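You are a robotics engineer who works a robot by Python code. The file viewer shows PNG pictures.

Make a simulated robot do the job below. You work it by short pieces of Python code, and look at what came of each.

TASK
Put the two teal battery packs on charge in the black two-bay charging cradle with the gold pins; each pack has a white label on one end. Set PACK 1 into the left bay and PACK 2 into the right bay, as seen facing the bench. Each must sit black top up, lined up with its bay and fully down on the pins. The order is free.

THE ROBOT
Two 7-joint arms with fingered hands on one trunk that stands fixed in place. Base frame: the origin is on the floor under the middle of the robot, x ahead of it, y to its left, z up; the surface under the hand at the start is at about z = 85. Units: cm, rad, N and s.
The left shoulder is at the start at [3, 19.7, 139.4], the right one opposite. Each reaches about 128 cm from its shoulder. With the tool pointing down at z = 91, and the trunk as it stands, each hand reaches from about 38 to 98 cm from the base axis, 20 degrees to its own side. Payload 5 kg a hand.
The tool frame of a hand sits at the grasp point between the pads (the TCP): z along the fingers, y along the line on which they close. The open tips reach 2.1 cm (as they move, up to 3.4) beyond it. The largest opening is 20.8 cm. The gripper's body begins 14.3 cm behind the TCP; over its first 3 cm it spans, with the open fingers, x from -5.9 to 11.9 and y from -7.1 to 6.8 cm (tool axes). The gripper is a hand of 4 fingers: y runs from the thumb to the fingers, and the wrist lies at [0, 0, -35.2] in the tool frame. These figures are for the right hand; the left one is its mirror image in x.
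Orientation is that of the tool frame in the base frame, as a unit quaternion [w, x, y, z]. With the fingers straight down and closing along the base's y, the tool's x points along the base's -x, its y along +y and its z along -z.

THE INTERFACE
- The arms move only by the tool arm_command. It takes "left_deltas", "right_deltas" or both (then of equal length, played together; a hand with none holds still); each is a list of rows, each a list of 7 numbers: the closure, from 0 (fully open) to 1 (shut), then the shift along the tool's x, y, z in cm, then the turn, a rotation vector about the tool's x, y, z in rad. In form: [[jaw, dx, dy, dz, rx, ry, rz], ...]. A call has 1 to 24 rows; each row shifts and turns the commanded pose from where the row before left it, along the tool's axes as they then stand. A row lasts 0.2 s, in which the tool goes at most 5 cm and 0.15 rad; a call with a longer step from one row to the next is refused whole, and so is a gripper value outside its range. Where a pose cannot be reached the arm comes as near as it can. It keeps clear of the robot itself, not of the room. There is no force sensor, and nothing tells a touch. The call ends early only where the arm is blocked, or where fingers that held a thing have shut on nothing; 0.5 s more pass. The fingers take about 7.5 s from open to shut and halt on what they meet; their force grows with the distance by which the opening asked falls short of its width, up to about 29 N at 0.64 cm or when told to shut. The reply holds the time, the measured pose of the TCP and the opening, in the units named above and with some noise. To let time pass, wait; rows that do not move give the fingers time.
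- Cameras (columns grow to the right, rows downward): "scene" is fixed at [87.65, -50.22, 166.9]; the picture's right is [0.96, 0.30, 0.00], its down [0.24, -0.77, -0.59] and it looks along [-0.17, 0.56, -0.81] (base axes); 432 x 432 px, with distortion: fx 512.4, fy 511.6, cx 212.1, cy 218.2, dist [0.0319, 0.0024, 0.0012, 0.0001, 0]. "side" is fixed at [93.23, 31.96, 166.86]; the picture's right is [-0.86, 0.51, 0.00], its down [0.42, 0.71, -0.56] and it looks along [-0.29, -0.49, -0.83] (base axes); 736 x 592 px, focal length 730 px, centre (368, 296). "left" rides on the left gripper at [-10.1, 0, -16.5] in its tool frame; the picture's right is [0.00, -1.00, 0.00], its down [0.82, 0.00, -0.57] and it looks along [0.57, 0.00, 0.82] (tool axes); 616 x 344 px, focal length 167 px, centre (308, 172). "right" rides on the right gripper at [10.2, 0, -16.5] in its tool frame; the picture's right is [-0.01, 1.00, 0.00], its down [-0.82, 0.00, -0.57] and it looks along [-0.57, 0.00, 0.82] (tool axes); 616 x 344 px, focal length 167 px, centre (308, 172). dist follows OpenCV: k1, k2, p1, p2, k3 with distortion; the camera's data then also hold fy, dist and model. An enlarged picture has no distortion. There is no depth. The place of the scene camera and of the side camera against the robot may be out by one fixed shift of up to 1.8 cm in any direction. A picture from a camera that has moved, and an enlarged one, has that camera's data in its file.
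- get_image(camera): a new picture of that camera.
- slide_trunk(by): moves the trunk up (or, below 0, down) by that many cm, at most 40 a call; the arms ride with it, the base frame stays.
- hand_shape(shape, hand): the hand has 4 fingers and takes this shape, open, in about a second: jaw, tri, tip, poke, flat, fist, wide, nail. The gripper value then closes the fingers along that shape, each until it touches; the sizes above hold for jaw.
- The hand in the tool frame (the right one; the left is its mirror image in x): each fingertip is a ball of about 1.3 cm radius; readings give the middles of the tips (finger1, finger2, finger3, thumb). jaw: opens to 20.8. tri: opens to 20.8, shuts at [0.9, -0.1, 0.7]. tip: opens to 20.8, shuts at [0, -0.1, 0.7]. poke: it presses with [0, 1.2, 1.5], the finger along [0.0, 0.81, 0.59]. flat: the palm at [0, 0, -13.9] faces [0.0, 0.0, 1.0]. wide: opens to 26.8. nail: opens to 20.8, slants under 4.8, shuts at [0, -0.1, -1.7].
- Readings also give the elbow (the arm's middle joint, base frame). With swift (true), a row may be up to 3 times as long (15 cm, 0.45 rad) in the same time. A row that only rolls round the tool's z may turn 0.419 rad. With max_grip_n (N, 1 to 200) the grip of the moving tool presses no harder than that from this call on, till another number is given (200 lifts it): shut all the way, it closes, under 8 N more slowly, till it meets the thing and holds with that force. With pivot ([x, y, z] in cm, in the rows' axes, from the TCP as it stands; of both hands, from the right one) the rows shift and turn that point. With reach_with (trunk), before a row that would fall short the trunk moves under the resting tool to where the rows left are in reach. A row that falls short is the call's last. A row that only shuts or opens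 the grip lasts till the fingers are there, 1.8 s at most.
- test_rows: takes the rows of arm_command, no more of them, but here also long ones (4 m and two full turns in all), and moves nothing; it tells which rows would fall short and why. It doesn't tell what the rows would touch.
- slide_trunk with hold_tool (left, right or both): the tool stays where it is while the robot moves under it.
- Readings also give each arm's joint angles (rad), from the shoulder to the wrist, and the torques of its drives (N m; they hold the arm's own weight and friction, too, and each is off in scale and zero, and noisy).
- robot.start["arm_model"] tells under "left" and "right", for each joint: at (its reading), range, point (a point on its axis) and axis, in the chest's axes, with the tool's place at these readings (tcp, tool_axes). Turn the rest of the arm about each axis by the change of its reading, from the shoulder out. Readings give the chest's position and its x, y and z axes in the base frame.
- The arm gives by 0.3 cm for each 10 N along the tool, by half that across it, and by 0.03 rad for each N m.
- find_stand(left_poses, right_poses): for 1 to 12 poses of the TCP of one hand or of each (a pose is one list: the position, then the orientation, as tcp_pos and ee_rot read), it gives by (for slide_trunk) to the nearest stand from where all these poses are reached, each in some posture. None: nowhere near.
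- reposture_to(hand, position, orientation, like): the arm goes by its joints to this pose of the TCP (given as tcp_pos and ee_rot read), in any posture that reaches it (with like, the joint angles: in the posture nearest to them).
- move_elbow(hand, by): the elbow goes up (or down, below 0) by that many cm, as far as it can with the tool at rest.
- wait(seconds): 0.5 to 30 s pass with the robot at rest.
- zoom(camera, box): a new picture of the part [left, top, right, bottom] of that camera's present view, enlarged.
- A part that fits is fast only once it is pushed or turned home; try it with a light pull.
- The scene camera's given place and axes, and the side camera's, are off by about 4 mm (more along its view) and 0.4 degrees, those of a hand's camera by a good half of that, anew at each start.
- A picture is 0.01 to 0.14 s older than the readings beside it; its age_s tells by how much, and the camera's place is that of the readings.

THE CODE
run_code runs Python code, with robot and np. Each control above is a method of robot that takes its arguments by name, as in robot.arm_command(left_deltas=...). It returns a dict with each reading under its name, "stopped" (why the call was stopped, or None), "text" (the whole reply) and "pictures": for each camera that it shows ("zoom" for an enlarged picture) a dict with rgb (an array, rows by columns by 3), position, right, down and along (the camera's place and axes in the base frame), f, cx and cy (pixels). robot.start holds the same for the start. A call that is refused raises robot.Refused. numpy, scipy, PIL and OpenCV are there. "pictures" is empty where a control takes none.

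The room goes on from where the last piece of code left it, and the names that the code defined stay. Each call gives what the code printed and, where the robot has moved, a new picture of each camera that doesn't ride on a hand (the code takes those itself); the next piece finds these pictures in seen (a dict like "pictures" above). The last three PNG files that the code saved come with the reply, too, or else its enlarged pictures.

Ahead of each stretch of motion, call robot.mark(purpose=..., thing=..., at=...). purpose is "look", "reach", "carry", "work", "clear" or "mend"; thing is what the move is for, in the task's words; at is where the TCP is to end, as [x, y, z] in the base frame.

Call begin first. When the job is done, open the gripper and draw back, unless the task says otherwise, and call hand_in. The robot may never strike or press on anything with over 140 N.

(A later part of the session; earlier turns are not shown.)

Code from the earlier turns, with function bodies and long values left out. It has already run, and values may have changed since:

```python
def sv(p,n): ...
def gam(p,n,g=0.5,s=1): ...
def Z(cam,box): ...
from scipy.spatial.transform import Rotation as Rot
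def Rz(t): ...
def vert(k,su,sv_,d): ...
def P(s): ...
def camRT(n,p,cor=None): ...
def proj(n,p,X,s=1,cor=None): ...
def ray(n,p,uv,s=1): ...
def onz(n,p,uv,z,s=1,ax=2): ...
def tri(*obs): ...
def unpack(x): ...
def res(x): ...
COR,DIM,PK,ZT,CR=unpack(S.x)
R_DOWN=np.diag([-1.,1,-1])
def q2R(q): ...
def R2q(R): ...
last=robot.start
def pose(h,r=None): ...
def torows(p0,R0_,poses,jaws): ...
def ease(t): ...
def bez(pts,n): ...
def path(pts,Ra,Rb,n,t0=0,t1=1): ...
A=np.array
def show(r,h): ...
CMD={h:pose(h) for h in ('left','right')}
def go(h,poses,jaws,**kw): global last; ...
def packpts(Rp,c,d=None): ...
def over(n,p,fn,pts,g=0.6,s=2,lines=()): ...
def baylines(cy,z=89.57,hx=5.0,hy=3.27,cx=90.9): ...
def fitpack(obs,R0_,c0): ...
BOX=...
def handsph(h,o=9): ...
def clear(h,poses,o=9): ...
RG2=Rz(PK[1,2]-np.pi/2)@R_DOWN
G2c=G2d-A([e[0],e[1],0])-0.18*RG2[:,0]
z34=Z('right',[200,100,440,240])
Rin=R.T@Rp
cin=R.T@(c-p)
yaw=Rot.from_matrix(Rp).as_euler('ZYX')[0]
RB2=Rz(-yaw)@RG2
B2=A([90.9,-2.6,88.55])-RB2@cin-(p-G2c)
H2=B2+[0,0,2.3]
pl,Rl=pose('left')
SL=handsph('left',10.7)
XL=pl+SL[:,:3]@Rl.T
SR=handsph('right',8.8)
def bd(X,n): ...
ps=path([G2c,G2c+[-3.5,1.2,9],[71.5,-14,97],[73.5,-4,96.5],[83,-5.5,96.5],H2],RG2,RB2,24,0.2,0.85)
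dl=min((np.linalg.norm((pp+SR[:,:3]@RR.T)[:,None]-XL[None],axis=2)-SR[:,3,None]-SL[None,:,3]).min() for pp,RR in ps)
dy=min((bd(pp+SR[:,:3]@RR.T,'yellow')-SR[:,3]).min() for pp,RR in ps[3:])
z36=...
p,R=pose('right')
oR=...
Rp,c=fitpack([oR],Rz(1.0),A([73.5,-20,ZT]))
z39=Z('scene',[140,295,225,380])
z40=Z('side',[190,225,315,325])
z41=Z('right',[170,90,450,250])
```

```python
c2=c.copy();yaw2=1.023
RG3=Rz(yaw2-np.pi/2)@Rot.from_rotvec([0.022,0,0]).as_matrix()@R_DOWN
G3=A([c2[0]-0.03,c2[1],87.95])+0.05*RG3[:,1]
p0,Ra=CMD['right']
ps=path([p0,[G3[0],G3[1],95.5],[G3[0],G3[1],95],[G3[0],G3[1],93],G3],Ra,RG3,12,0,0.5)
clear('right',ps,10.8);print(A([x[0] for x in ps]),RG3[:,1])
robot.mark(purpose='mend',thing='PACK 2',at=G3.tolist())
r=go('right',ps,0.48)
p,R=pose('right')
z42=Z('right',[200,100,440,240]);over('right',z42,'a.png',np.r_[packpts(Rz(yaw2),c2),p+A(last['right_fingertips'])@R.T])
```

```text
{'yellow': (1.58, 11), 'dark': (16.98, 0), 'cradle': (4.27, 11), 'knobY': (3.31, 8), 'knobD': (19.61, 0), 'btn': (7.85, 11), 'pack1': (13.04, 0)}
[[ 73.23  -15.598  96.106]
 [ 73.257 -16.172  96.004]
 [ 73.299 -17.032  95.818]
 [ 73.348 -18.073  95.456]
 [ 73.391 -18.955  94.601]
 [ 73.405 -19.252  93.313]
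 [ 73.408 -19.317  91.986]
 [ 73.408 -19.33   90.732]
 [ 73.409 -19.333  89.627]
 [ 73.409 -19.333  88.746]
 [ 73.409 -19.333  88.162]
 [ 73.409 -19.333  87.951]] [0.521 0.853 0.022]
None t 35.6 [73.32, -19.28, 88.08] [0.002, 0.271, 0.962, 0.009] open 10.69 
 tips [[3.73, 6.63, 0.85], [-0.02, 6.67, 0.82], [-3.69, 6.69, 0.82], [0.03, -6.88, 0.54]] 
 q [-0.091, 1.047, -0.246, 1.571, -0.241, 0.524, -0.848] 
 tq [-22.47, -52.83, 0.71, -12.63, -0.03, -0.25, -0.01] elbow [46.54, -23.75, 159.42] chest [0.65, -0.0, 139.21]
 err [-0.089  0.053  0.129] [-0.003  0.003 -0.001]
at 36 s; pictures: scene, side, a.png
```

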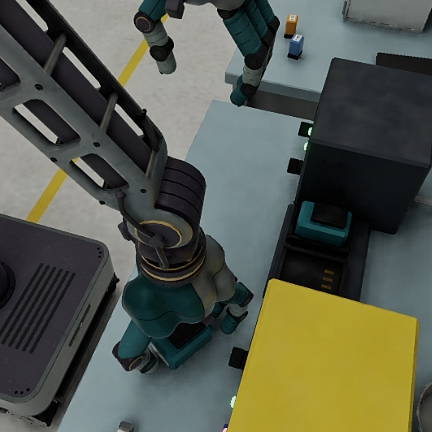

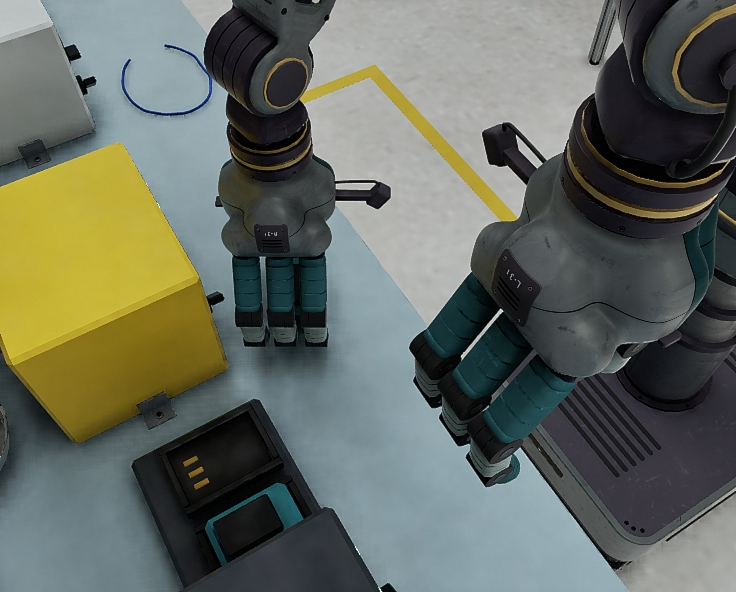

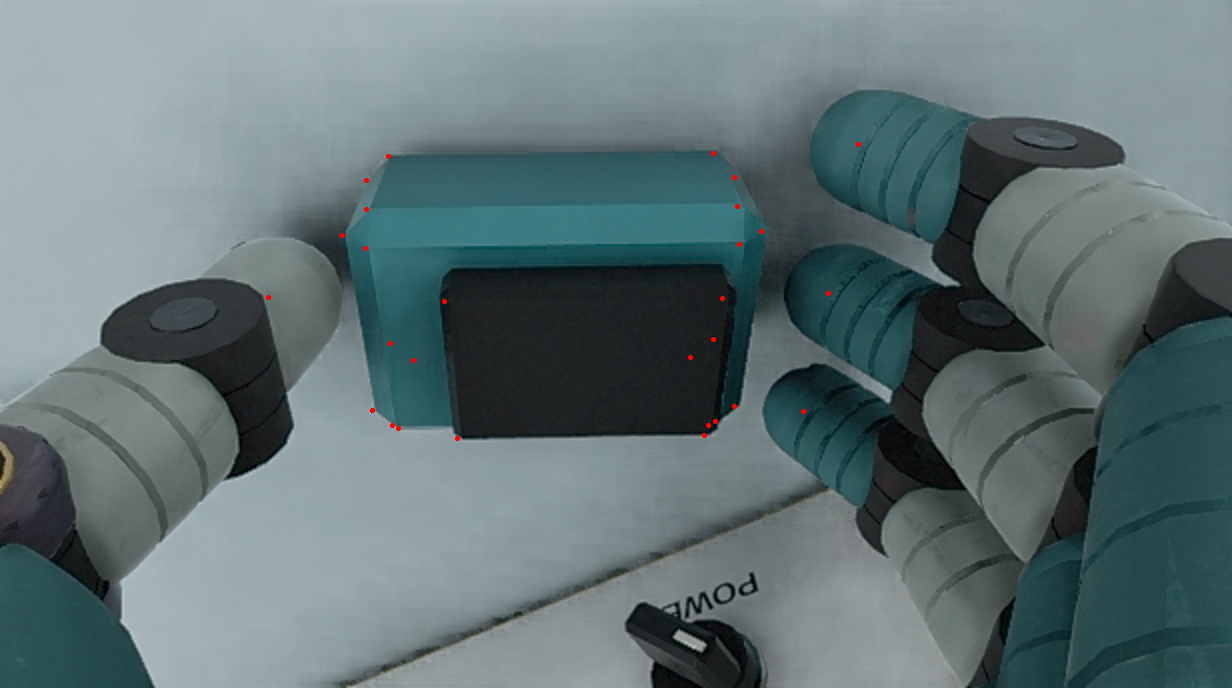

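```python
r=go('right',[(G3,RG3)],1.0,max_grip_n=29)
z43=Z('right',[200,100,440,240]);p_g,R_g=pose('right');over('right',z43,'a.png',np.r_[packpts(Rz(yaw2),c2),p_g+A(last['right_fingertips'])@R_g.T])
if r['stopped'] is None and r['right_opening']>7.3:
    robot.mark(purpose='carry',thing='PACK 2',at=[90.9,-2.5,91.8])
    r=go('right',path([G3,G3+[0,0,1.5]],RG3,RG3,4),1.0)
    p,R=pose('right');Rin=R_g.T@Rz(yaw2);cin=R_g.T@(c2-p_g)
    z44=Z('right',[200,100,440,240]);over('right',z44,'b.png',np.r_[packpts(R@Rin,p+R@cin),p+A(last['right_fingertips'])@R.T])
```

```text
None t 37.5 [73.21, -19.31, 88.03] [0.002, 0.271, 0.962, 0.01] open 8.25 
 tips [[3.66, 4.96, 0.8], [-0.03, 5.29, 0.82], [-3.71, 5.12, 0.83], [-0.04, -5.9, 0.49]] 
 q [-0.089, 1.045, -0.244, 1.574, -0.241, 0.52, -0.85] 
 tq [-23.45, -52.88, 0.41, -13.4, 0.12, -0.14, -0.06] elbow [46.52, -23.75, 159.7] chest [0.66, -0.02, 139.21]
 err [-0.199  0.023  0.079] [-0.001  0.002 -0.001]
None t 38.6 [73.36, -19.17, 89.55] [0.002, 0.271, 0.962, 0.01] open 8.25 
 tips [[3.66, 4.96, 0.8], [-0.03, 5.29, 0.82], [-3.65, 5.11, 0.77], [-0.04, -5.9, 0.49]] 
 q [-0.098, 1.023, -0.244, 1.583, -0.243, 0.538, -0.846] 
 tq [-23.89, -53.89, 1.73, -13.55, -0.13, -0.12, -0.06] elbow [45.81, -23.73, 160.83] chest [0.67, -0.02, 139.21]
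 err [-0.049  0.163  0.099] [-0.001  0.002 -0.001]
at 39 s; pictures: scene, side, a.png, b.png
```

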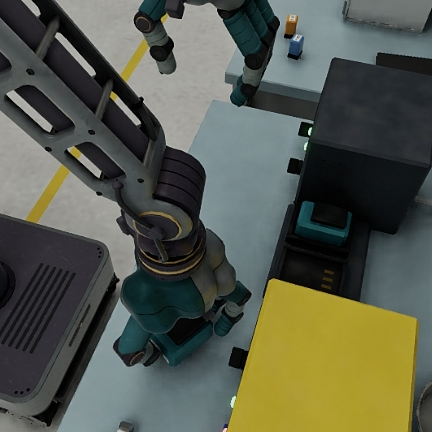

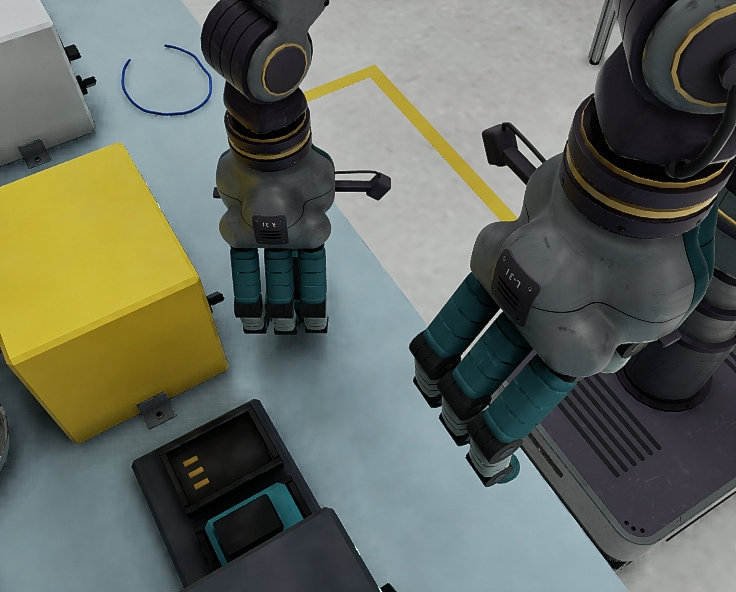

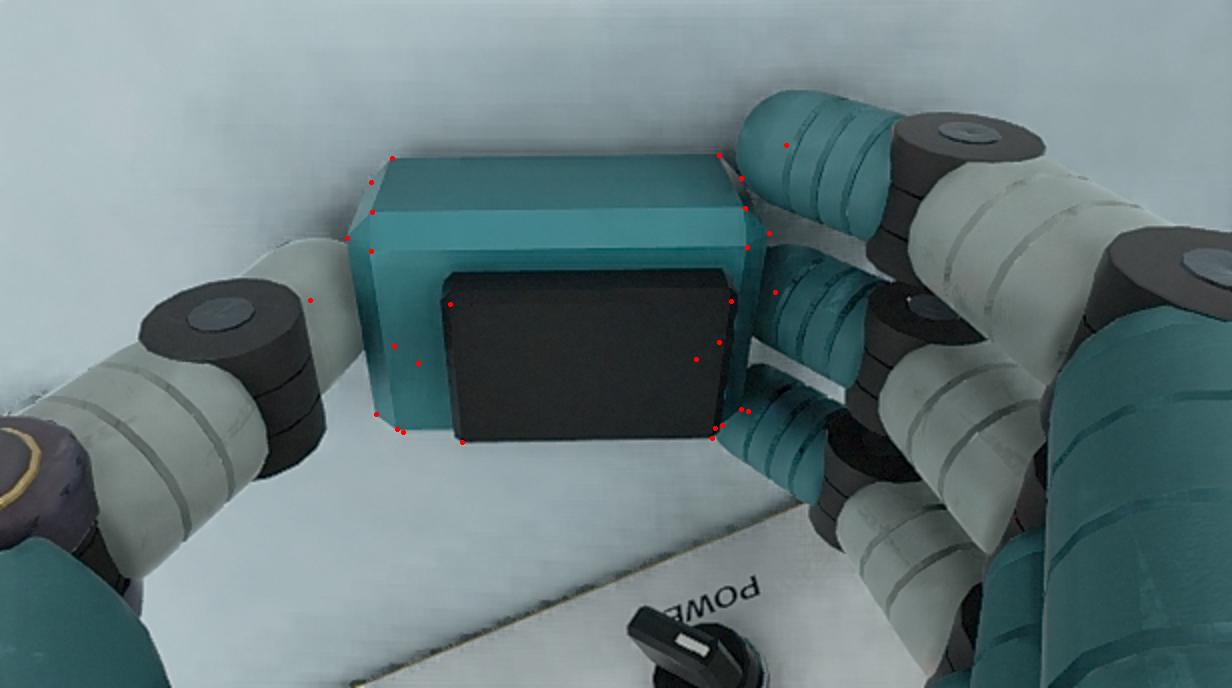

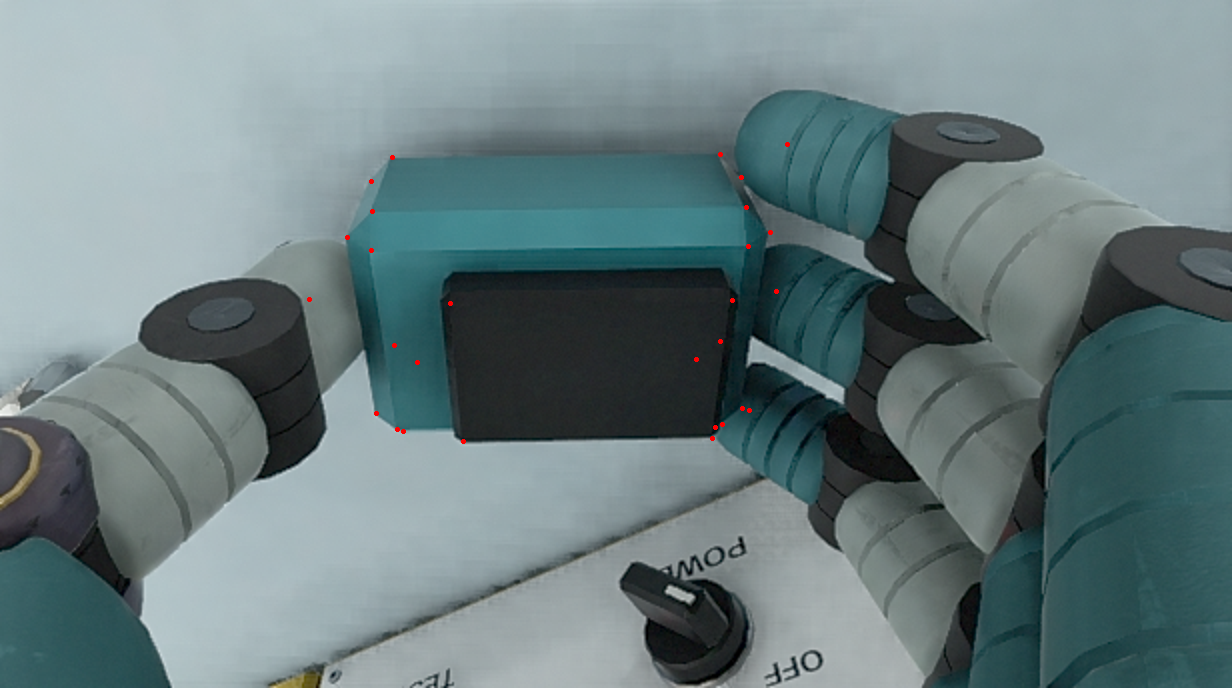

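```python
cin=cin+A([0,-0.03,0]);print(cin)
pc,Rc=CMD['right']
RB3=Rz(-yaw2)@RG3
B3=A([91.0,-2.52,88.73])-RB3@cin-A([-0.08,0.12,0.1]);print(B3)
H3=B3+[0,0,2.3]
ps=path([pc,[73,-14,94.5],[74.5,-4.5,95.3],[83,-4,95],H3],Rc,RB3,22,0.1,0.85)
clear('right',ps,8.6)
dl=min((np.linalg.norm((pp+SR[:,:3]@RR.T)[:,None]-XL[None],axis=2)-SR[:,3,None]-SL[None,:,3]).min() for pp,RR in ps)
dy=min((bd(pp+SR[:,:3]@RR.T,'yellow')-SR[:,3]).min() for pp,RR in ps)
dc=min(bd(packpts(RR@Rin,pp+RR@cin),'cradle').min() for pp,RR in ps);print(dl,dy,dc)
if dl>3 and dy>1.6 and dc>1.5:
    r=go('right',ps,1.0)
    p,R=pose('right')
    pts=packpts(R@Rin,p+R@cin)
    z36=Z('right',[238,110,378,210]);over('right',z36,'a.png',pts,g=0.45,lines=baylines(-2.52))
    z37=Z('scene',[265,210,355,300]);over('scene',z37,'b.png',pts,g=0.45,s=2.5,lines=baylines(-2.52))
    z38=Z('side',[150,390,300,510]);over('side',z38,'c.png',pts,g=0.5,s=1.5,lines=baylines(-2.52))
    print(p+R@cin,Rot.from_matrix(R@Rin).as_euler('ZYX'))
```

```text
[-0.212 -0.041  2.993]
[91.055 -2.428 91.623]
{'yellow': (1.64, 0), 'dark': (5.37, 21), 'cradle': (2.3, 21), 'knobY': (2.87, 0), 'knobD': (12.37, 17), 'btn': (8.69, 0), 'pack1': (2.04, 19)}
4.243435570977584 1.6423554670944454 1.9136561613172631
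None t 44.2 [91.1, -2.25, 93.78] [0.009, 0.708, 0.706, 0.007] open 8.2 
 tips [[3.65, 4.99, 0.91], [-0.03, 5.29, 0.82], [-3.65, 5.11, 0.77], [-0.04, -5.9, 0.49]] 
 q [-0.307, 1.421, -0.459, 0.745, 0.122, 1.049, 0.152] 
 tq [-27.37, -67.9, -5.38, -21.37, 0.2, 0.04, -0.11] elbow [48.9, -8.8, 146.76] chest [0.7, 0.09, 139.27]
 err [ 0.045  0.178 -0.143] [-0.003 -0.001 -0.003]
[91.126 -2.47  90.788] [-0.001 -0.002 -0.004]
at 44 s; pictures: scene, side, a.png, b.png, c.png
```

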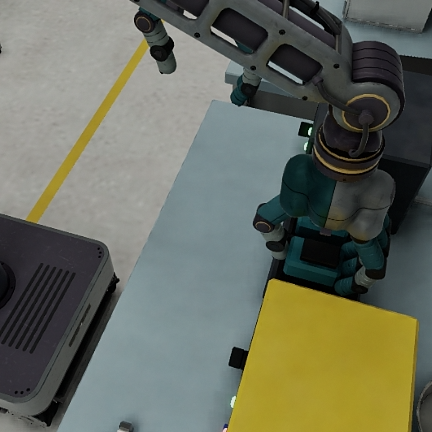

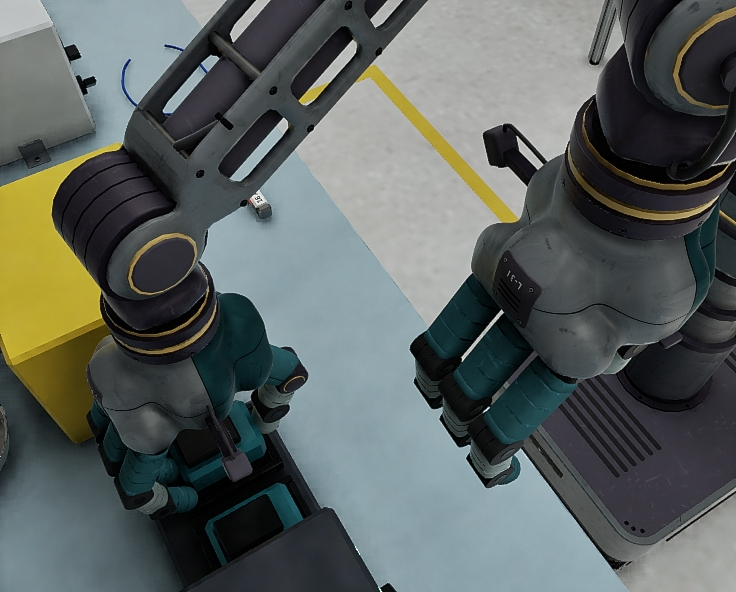

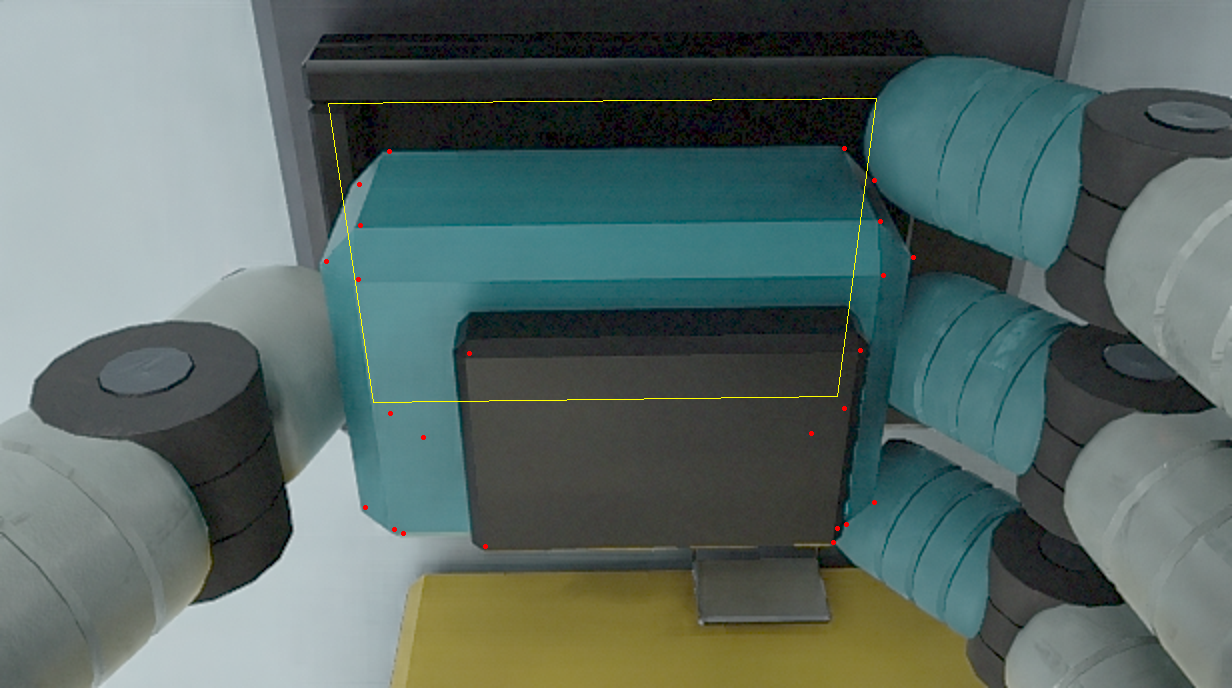

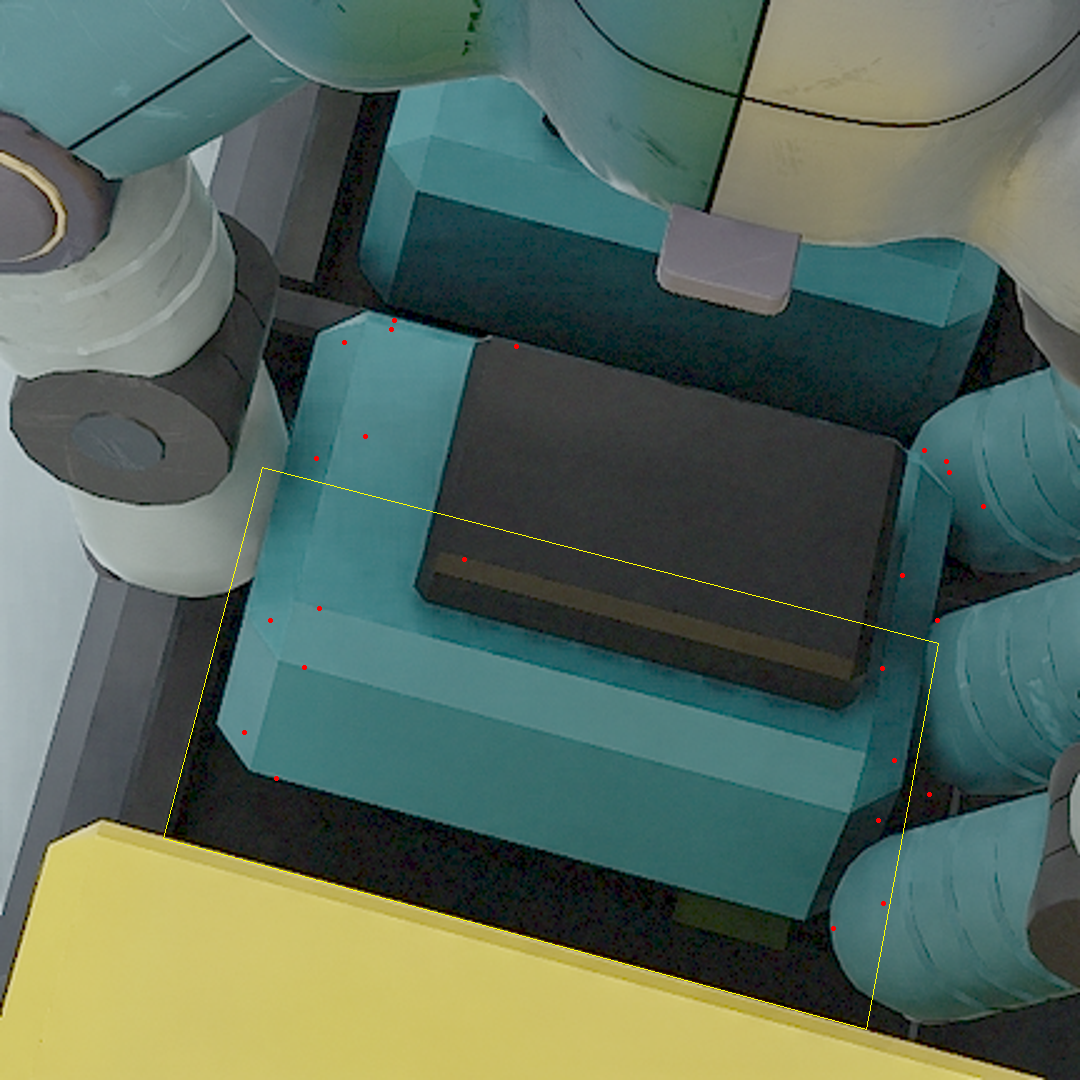

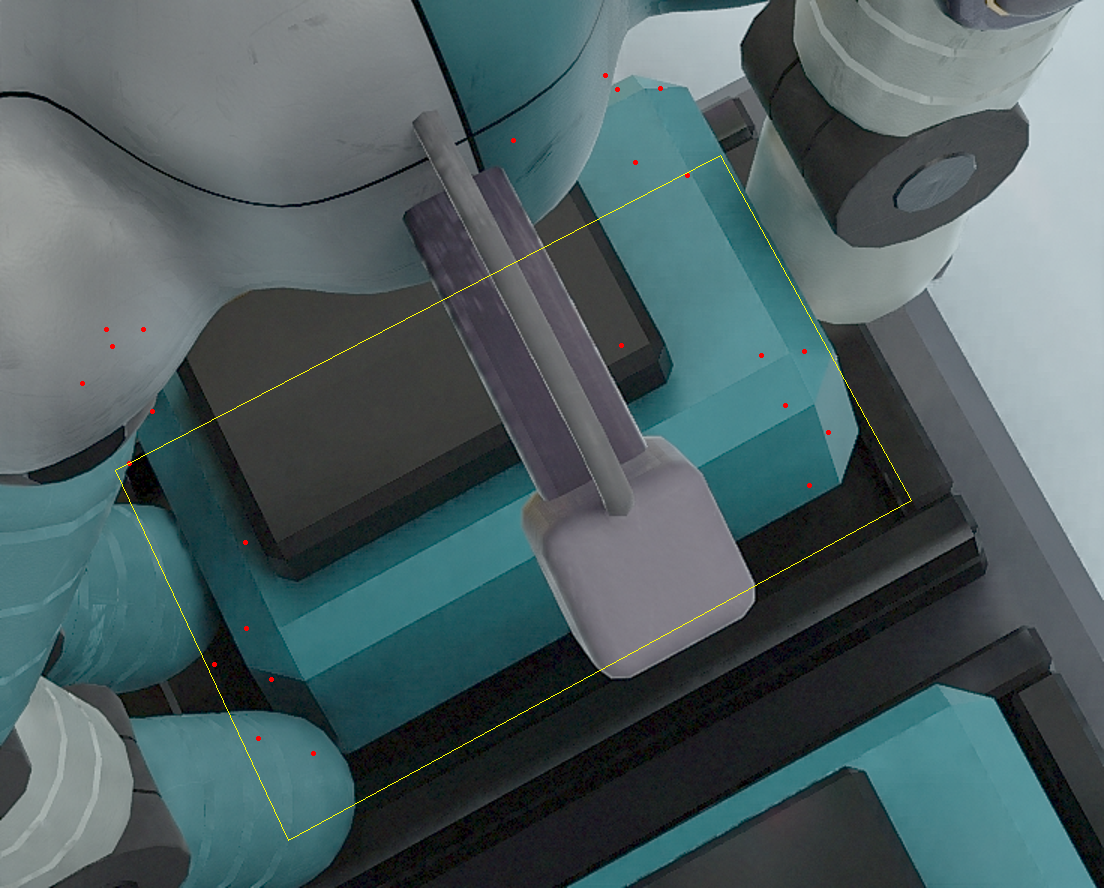

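```python
oS=('scene',z37,2.5,P('sl-- 251 771;su-- 278 659;el-- 217 724;su+- 849 812;t+- 865 753;eu+- 901 786;sl+- 806 920;eu-+ 316 334;su-+ 366 312;c-- 437 552;eu++ 953 498'))
oD=('side',z38,1.5,P('eu-- 688 87;t-+ 790 353;su-+ 815 404;sl-+ 838 484;el-+ 858 430;t++ 281 628;su++ 304 680;sl++ 346 753;c++ 280 543;c-+ 653 345;su-- 634 75'))
Rp,c=fitpack([oS,oD],R@Rin,p+R@cin)
```

```text
fit rms 0.87 c [90.733 -2.336 90.605] ypr [ 0.002  0.001 -0.004]
at 44 s; pictures: none, as the robot has not moved
```

```python
pc,Rc=CMD['right']
dR=Rot.from_rotvec([0.004,0,0]).as_matrix()
pe=A([90.9,-2.52,88.22])+dR@(pc-c); Re=dR@Rc
ps=path([pc,[pe[0],pe[1],pc[2]-0.2],[pe[0],pe[1],pc[2]-0.6],pe],Rc,Re,8,0,0.6)
r=go('right',ps,1.0)
ptsR=packpts(np.eye(3),A([90.9,-2.52,88.55]))
z45=Z('scene',[265,210,355,300]);over('scene',z45,'a.png',ptsR,g=0.45,s=2.5)
z46=Z('side',[150,390,300,510]);over('side',z46,'b.png',ptsR,g=0.5,s=1.5)
```

```text
None t 46.1 [91.09, -2.45, 92.0] [0.012, 0.707, 0.707, 0.011] open 8.2 
 tips [[3.68, 4.86, 0.88], [-0.03, 5.29, 0.82], [-3.65, 5.11, 0.77], [-0.04, -5.9, 0.49]] 
 q [-0.297, 1.443, -0.457, 0.744, 0.12, 1.016, 0.152] 
 tq [-23.18, -58.47, -4.99, -19.49, 0.43, -0.97, -0.2] elbow [49.18, -9.02, 145.74] chest [0.54, 0.04, 139.36]
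 err [-0.133  0.176  0.463] [-0.005 -0.011 -0.   ]
at 46 s; pictures: scene, side, a.png, b.png
```

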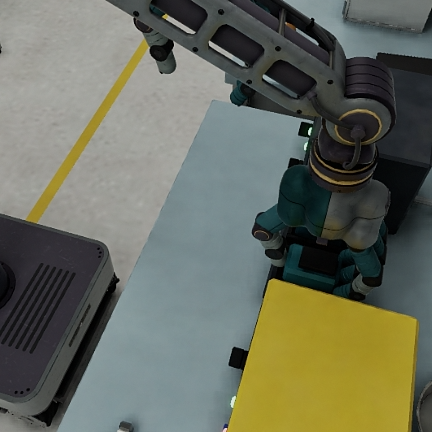

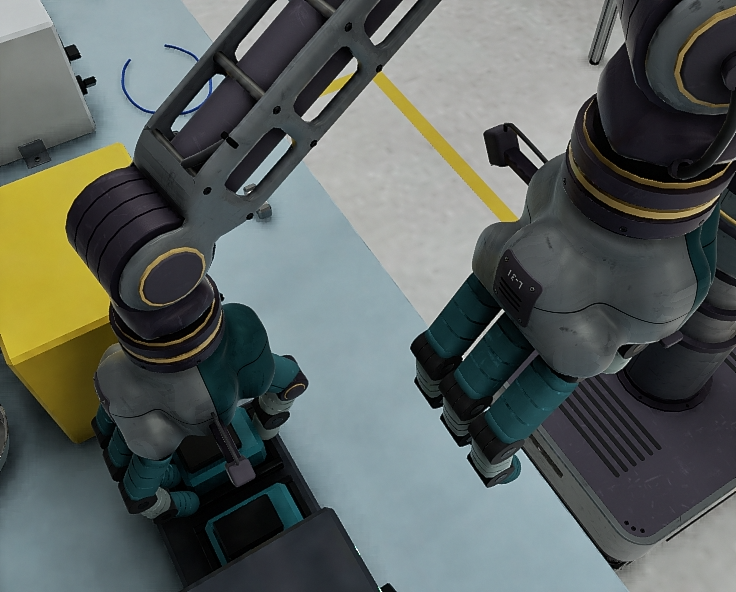

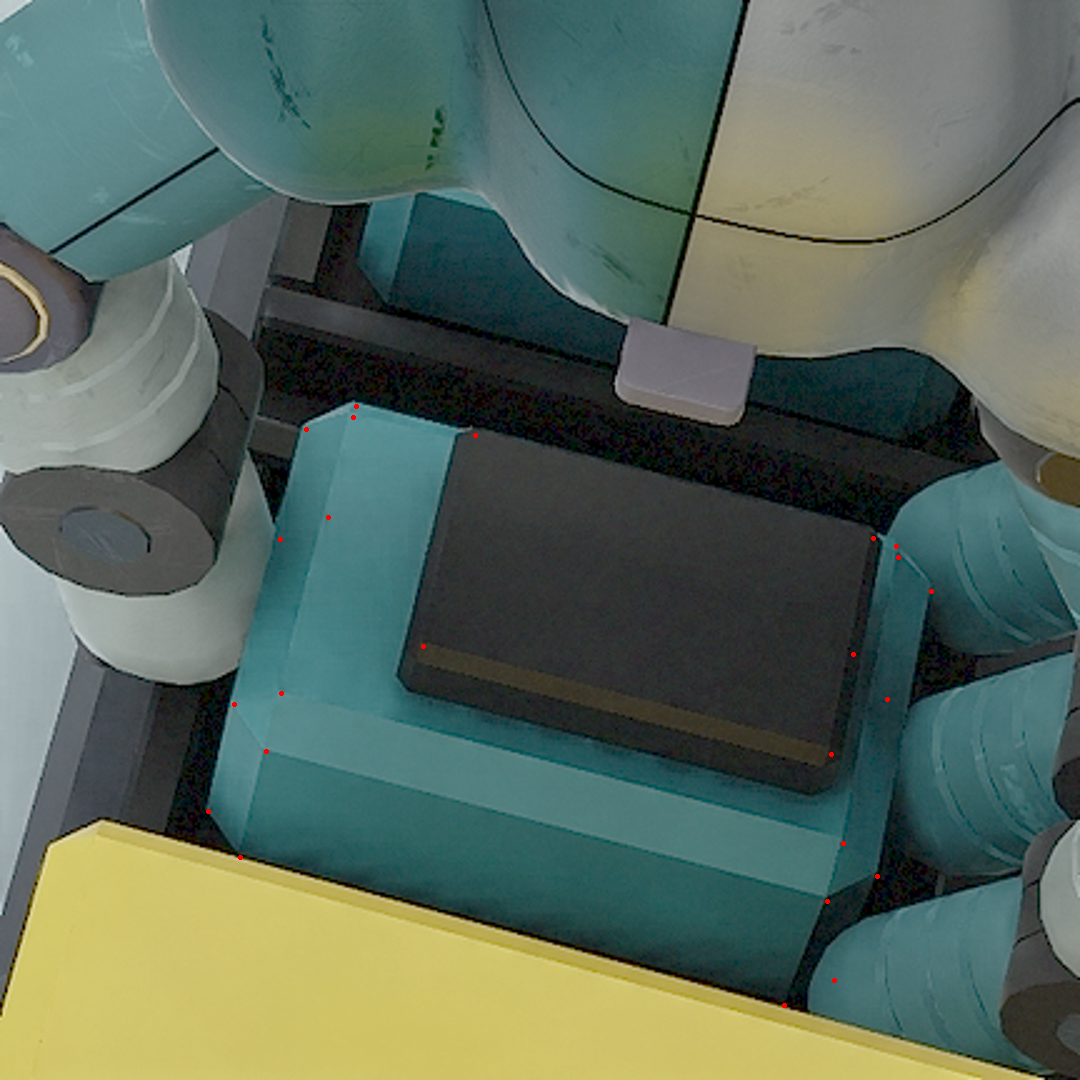

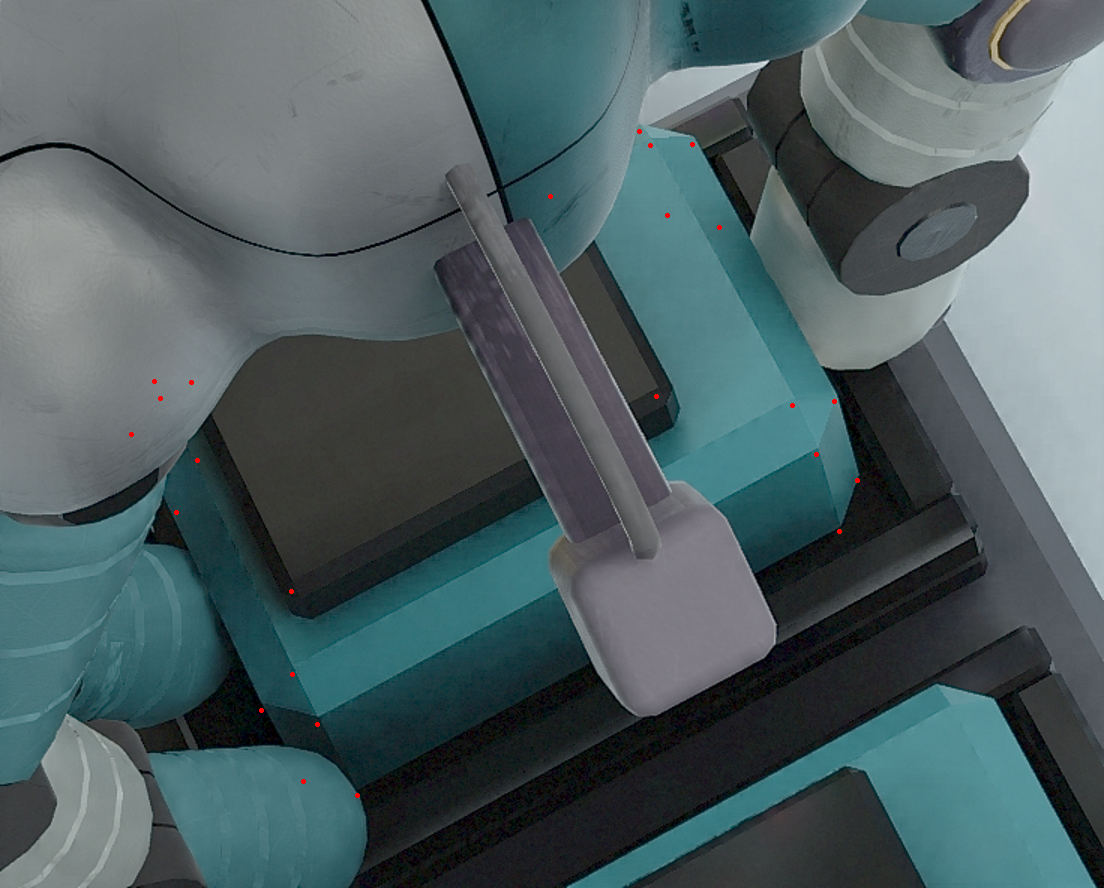

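```python
pc,Rc=CMD['right']
E2=A([68,-22,113.])
robot.mark(purpose='clear',thing='PACK 2',at=E2.tolist())
p1=pc+[0,0,0.38]
r=go('right',[(p1,Rc)]*3,0.485)
z45=Z('scene',[265,210,355,300]);over('scene',z45,'a.png',ptsR,g=0.45,s=2.5)
z46=Z('side',[150,390,300,510]);over('side',z46,'b.png',ptsR,g=0.5,s=1.5)
```

```text
None t 47.1 [91.03, -2.33, 91.89] [0.009, 0.707, 0.707, 0.008] open 10.45 
 tips [[3.71, 6.42, 0.75], [0.03, 6.41, 0.76], [-3.68, 6.36, 0.85], [0.02, -6.86, 0.7]] 
 q [-0.295, 1.447, -0.456, 0.735, 0.12, 1.03, 0.152] 
 tq [-25.16, -64.43, -4.72, -19.39, -0.09, -0.04, 0.12] elbow [49.39, -8.88, 145.4] chest [0.72, 0.14, 139.31]
 err [-0.193  0.296 -0.027] [-0.005 -0.002 -0.   ]
at 47 s; pictures: scene, side, a.png, b.png
```

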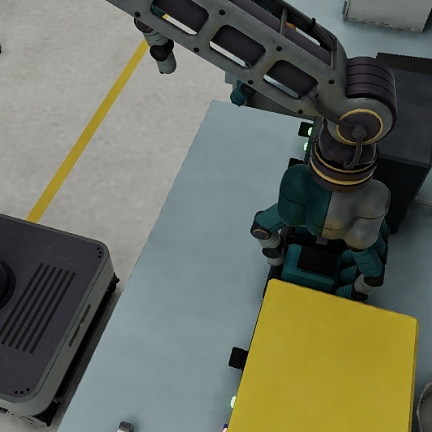

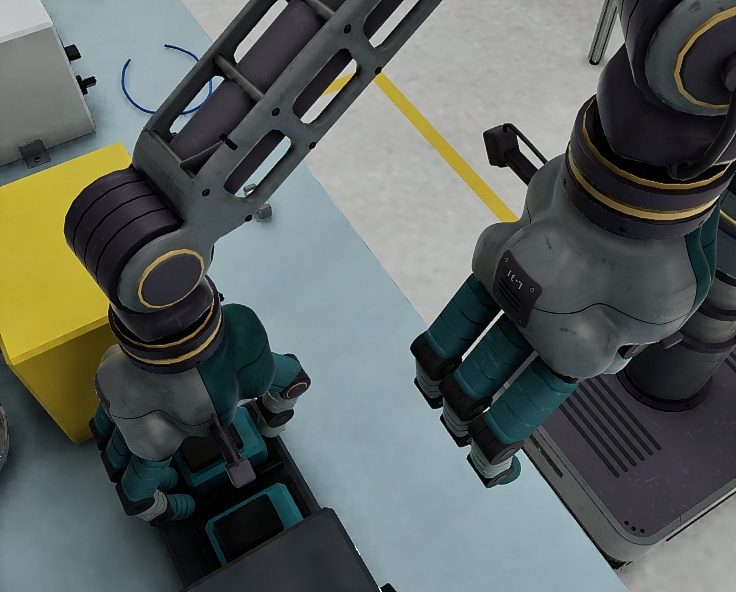

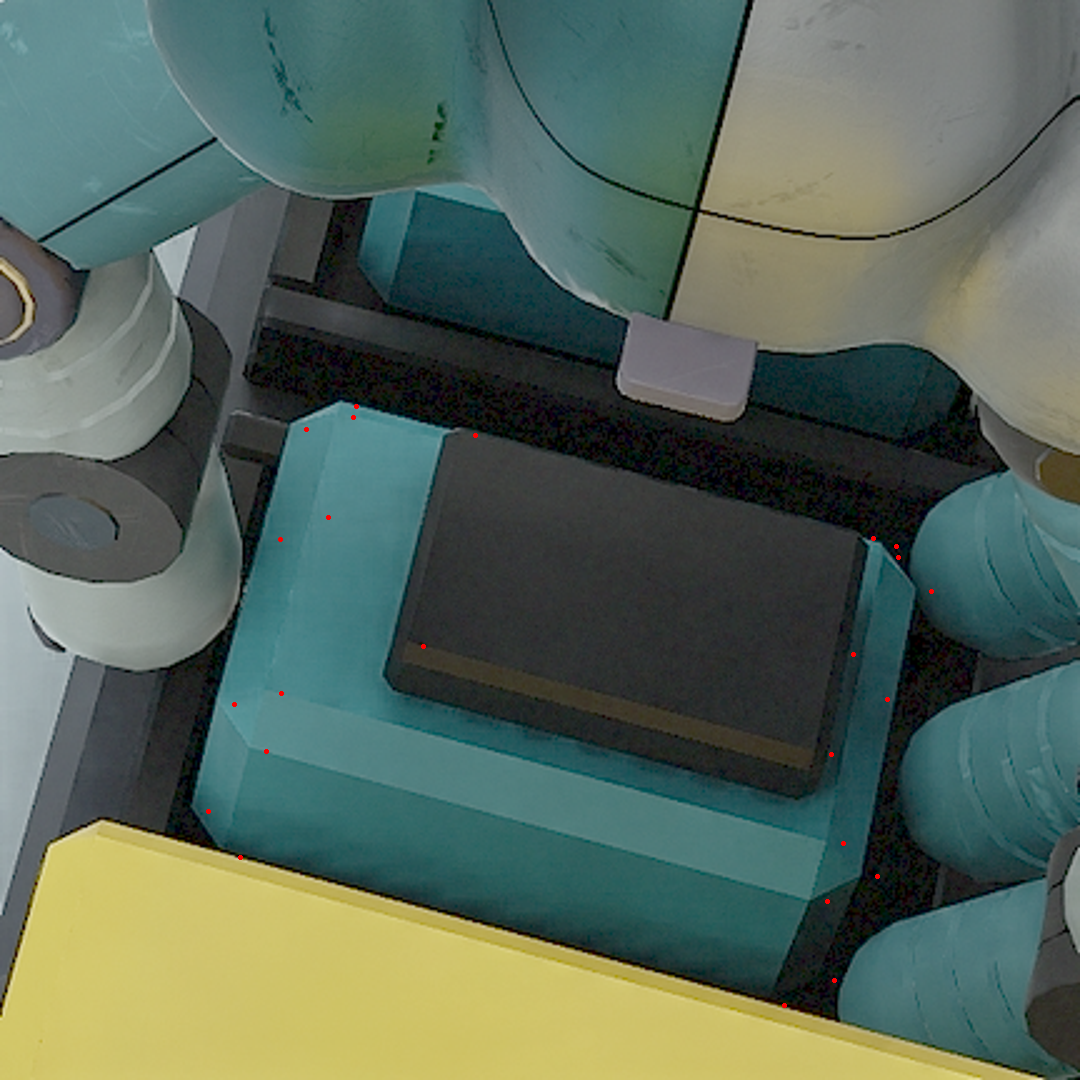

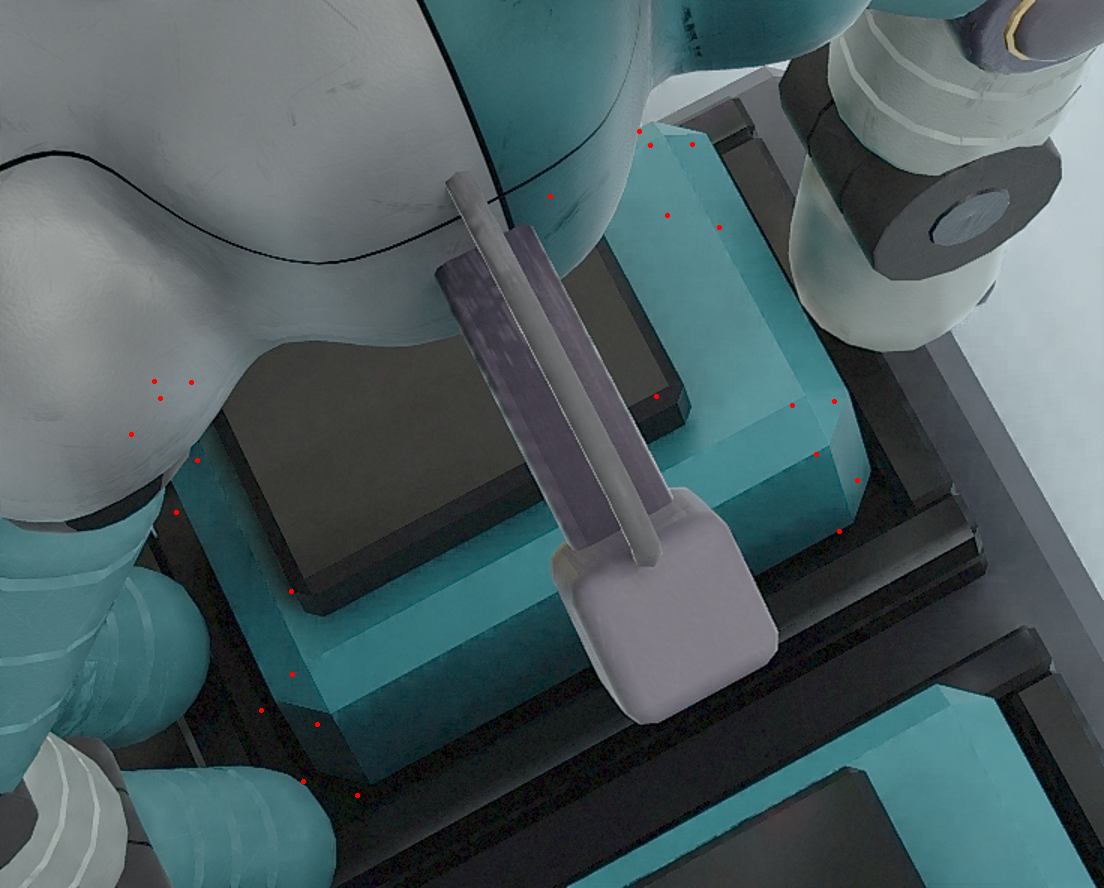

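```python
oS=('scene',z45,2.5,P('su-- 250 746;el-- 193 806;su+- 811 899;t+- 826 841;eu+- 862 873;eu-+ 290 425;su-+ 340 401;c-- 407 642;eu++ 915 588'))
oD=('side',z46,1.5,P('eu-- 707 134;t-+ 806 395;su-+ 830 445;sl-+ 853 522;el-+ 871 470;t++ 308 664;su++ 333 714;sl++ 372 785;c++ 306 581;c-+ 671 386;su-- 654 122'))
Rp,c=fitpack([oS,oD],np.eye(3),A([90.9,-2.52,88.55]))
ps=path([p1,p1+[0,0,11],p1+[0,0,16],[76,-3,112],E2],Rc,Rc,17)
clear('right',ps,11.5); print(A([x[0] for x in ps[:7]]))
SRo=handsph('right',11.5)
dl=min((np.linalg.norm((pp+SRo[:,:3]@RR.T)[:,None]-XL[None],axis=2)-SRo[:,3,None]-SL[None,:,3]).min() for pp,RR in ps)
dy=min((bd(pp+SRo[:,:3]@RR.T,'yellow')-SRo[:,3]).min() for pp,RR in ps);print(dl,dy)
if abs(c[2]-88.55)<0.1 and np.abs(Rot.from_matrix(Rp).as_rotvec()).max()<0.015 and dl>3 and dy>2:
    r=go('right',ps,0.455)
    pp=np.r_[ptsR,packpts(np.eye(3),A([90.9,7.47,88.55]))]
    z47=Z('scene',[260,185,380,305]);over('scene',z47,'a.png',pp,g=0.5,s=2.5)
    z48=Z('side',[130,385,360,580]);over('side',z48,'b.png',pp,g=0.5,s=1.5)
```

```text
fit rms 0.64 c [90.653 -2.539 88.578] ypr [-0.     0.003  0.   ]
{'yellow': (4.44, 9), 'dark': (4.51, 0), 'cradle': (0.7, 0), 'knobY': (15.48, 0), 'knobD': (11.84, 0), 'btn': (13.27, 13), 'pack1': (3.07, 1)}
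[[ 91.222  -2.626  92.357]
 [ 91.219  -2.626  93.603]
 [ 91.182  -2.628  95.548]
 [ 91.002  -2.643  98.079]
 [ 90.394  -2.723 101.033]
 [ 88.916  -3.019 104.062]
 [ 86.441  -3.757 106.644]]
7.026065063794544 4.436243361429219
None t 51.4 [67.97, -21.93, 113.06] [0.005, 0.707, 0.707, 0.008] open 11.24 
 tips [[3.66, 6.97, 0.79], [-0.03, 6.9, 0.83], [-3.68, 7.04, 0.81], [0.03, -7.16, 0.58]] 
 q [-0.45, 0.651, -0.588, 1.787, -0.002, 0.756, -0.035] 
 tq [-20.29, -37.46, -2.25, -16.4, -0.3, -0.29, 0.13] elbow [32.68, -20.87, 177.24] chest [0.54, -0.1, 139.21]
 err [-0.03  0.07  0.06] [0.    0.004 0.   ]
at 51 s; pictures: scene, side, a.png, b.png
```

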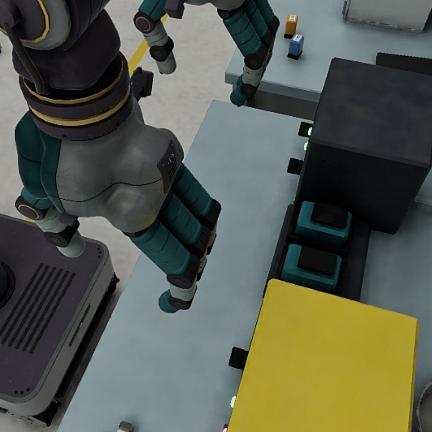

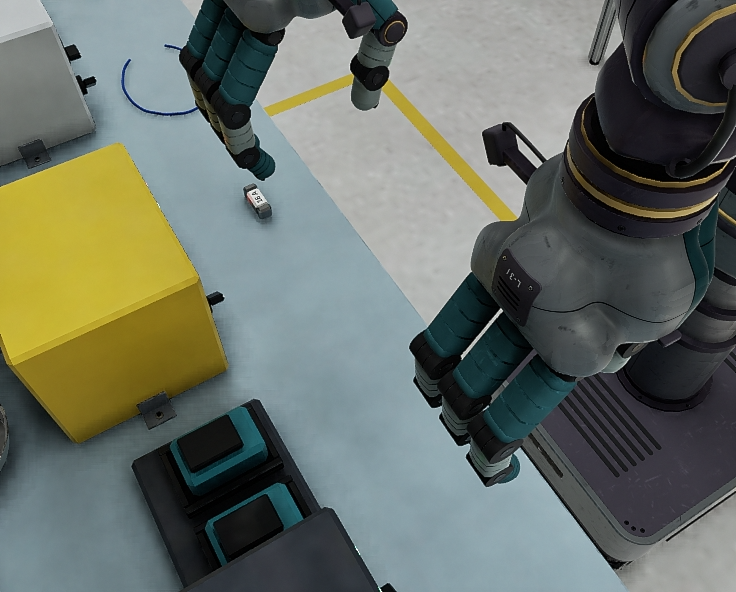

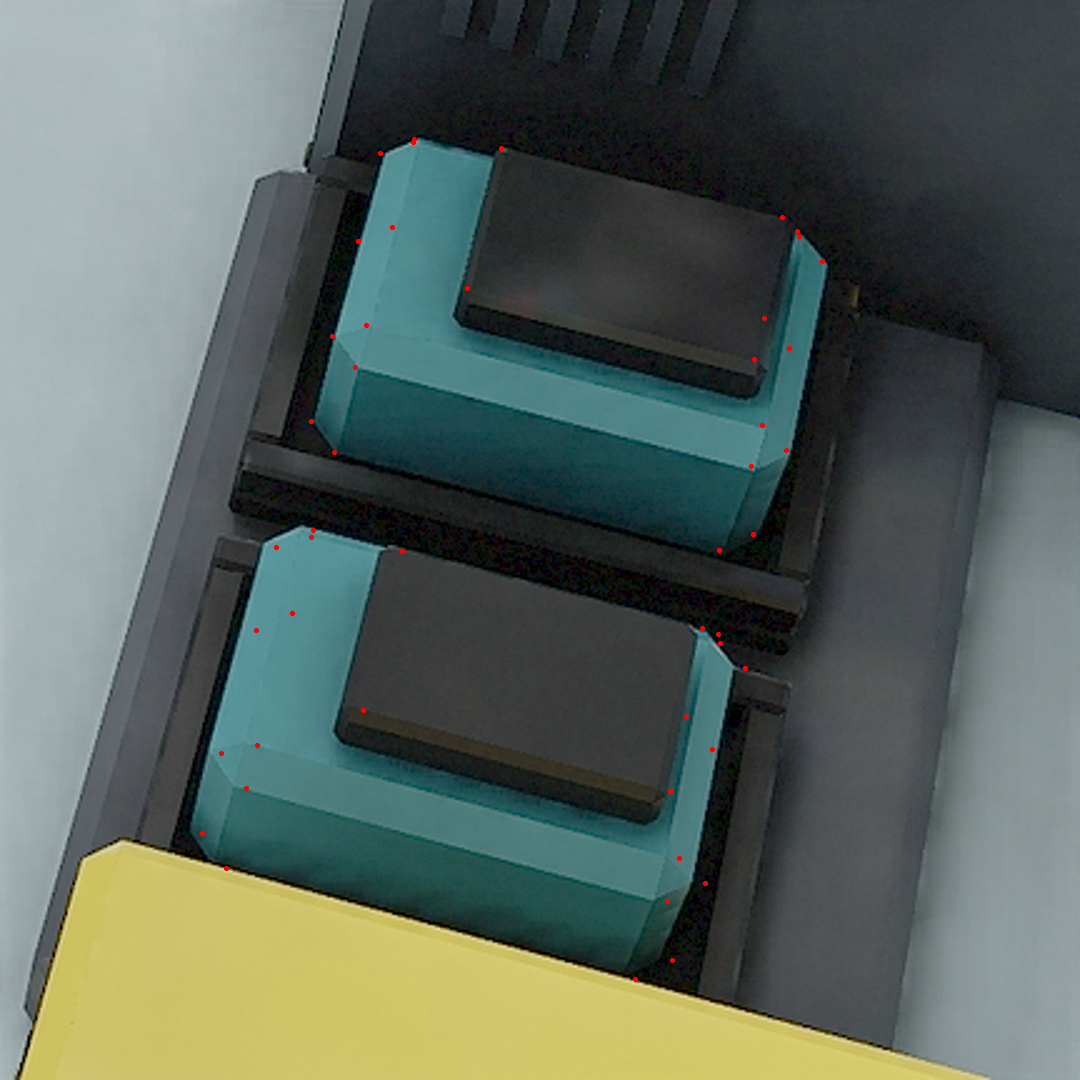

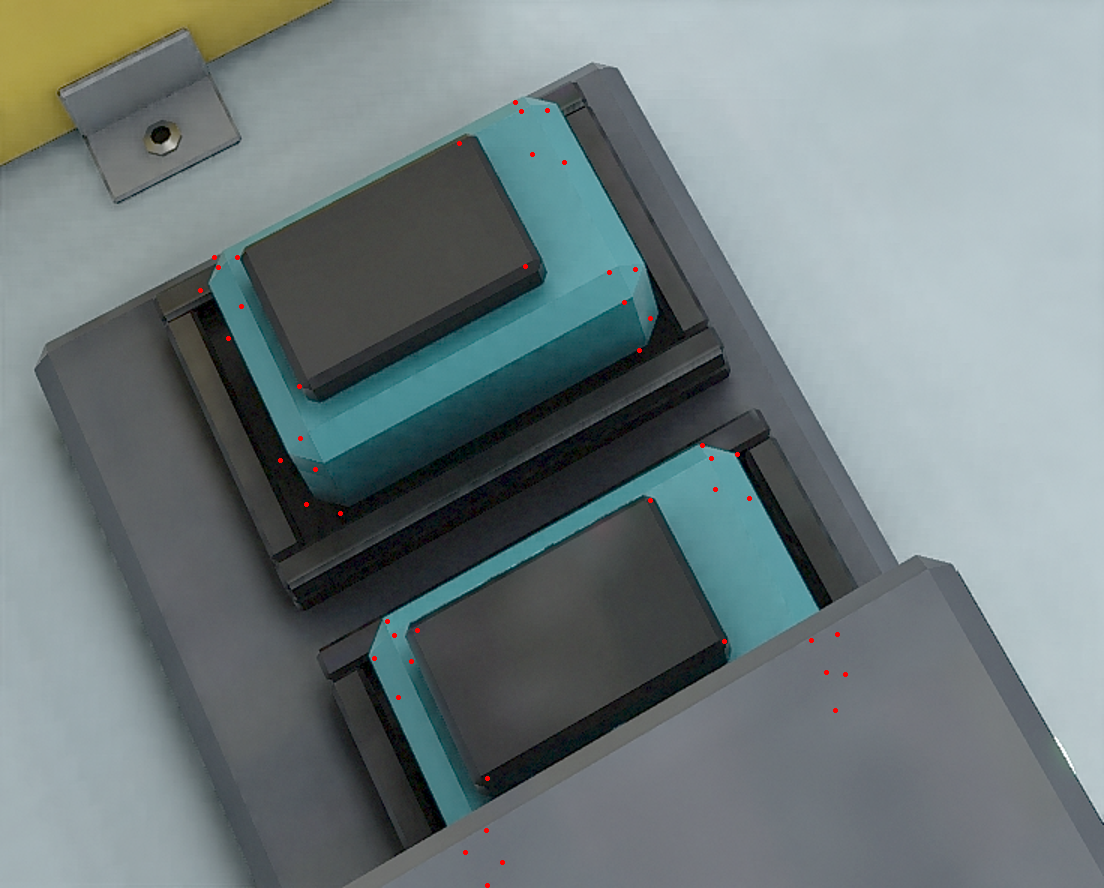

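```python
for h,fn in(('left','a.png'),('right','b.png')):
    im=robot.get_image(camera=h)['pictures'][h]
    u,v=proj(h,im,A([88,2.5,91.]))[0];print(h,u,v)
    box=[int(max(0,u-90)),int(max(0,v-55)),int(min(616,u+90)),int(min(344,max(v,55)+55))]
    gam(Z(h,box),fn,0.6,2)
```

```text
left 184.94918391898582 36.106414202522046
right 446.50093794648944 -65.05467491164794
at 51 s; pictures: a.png, b.png
```

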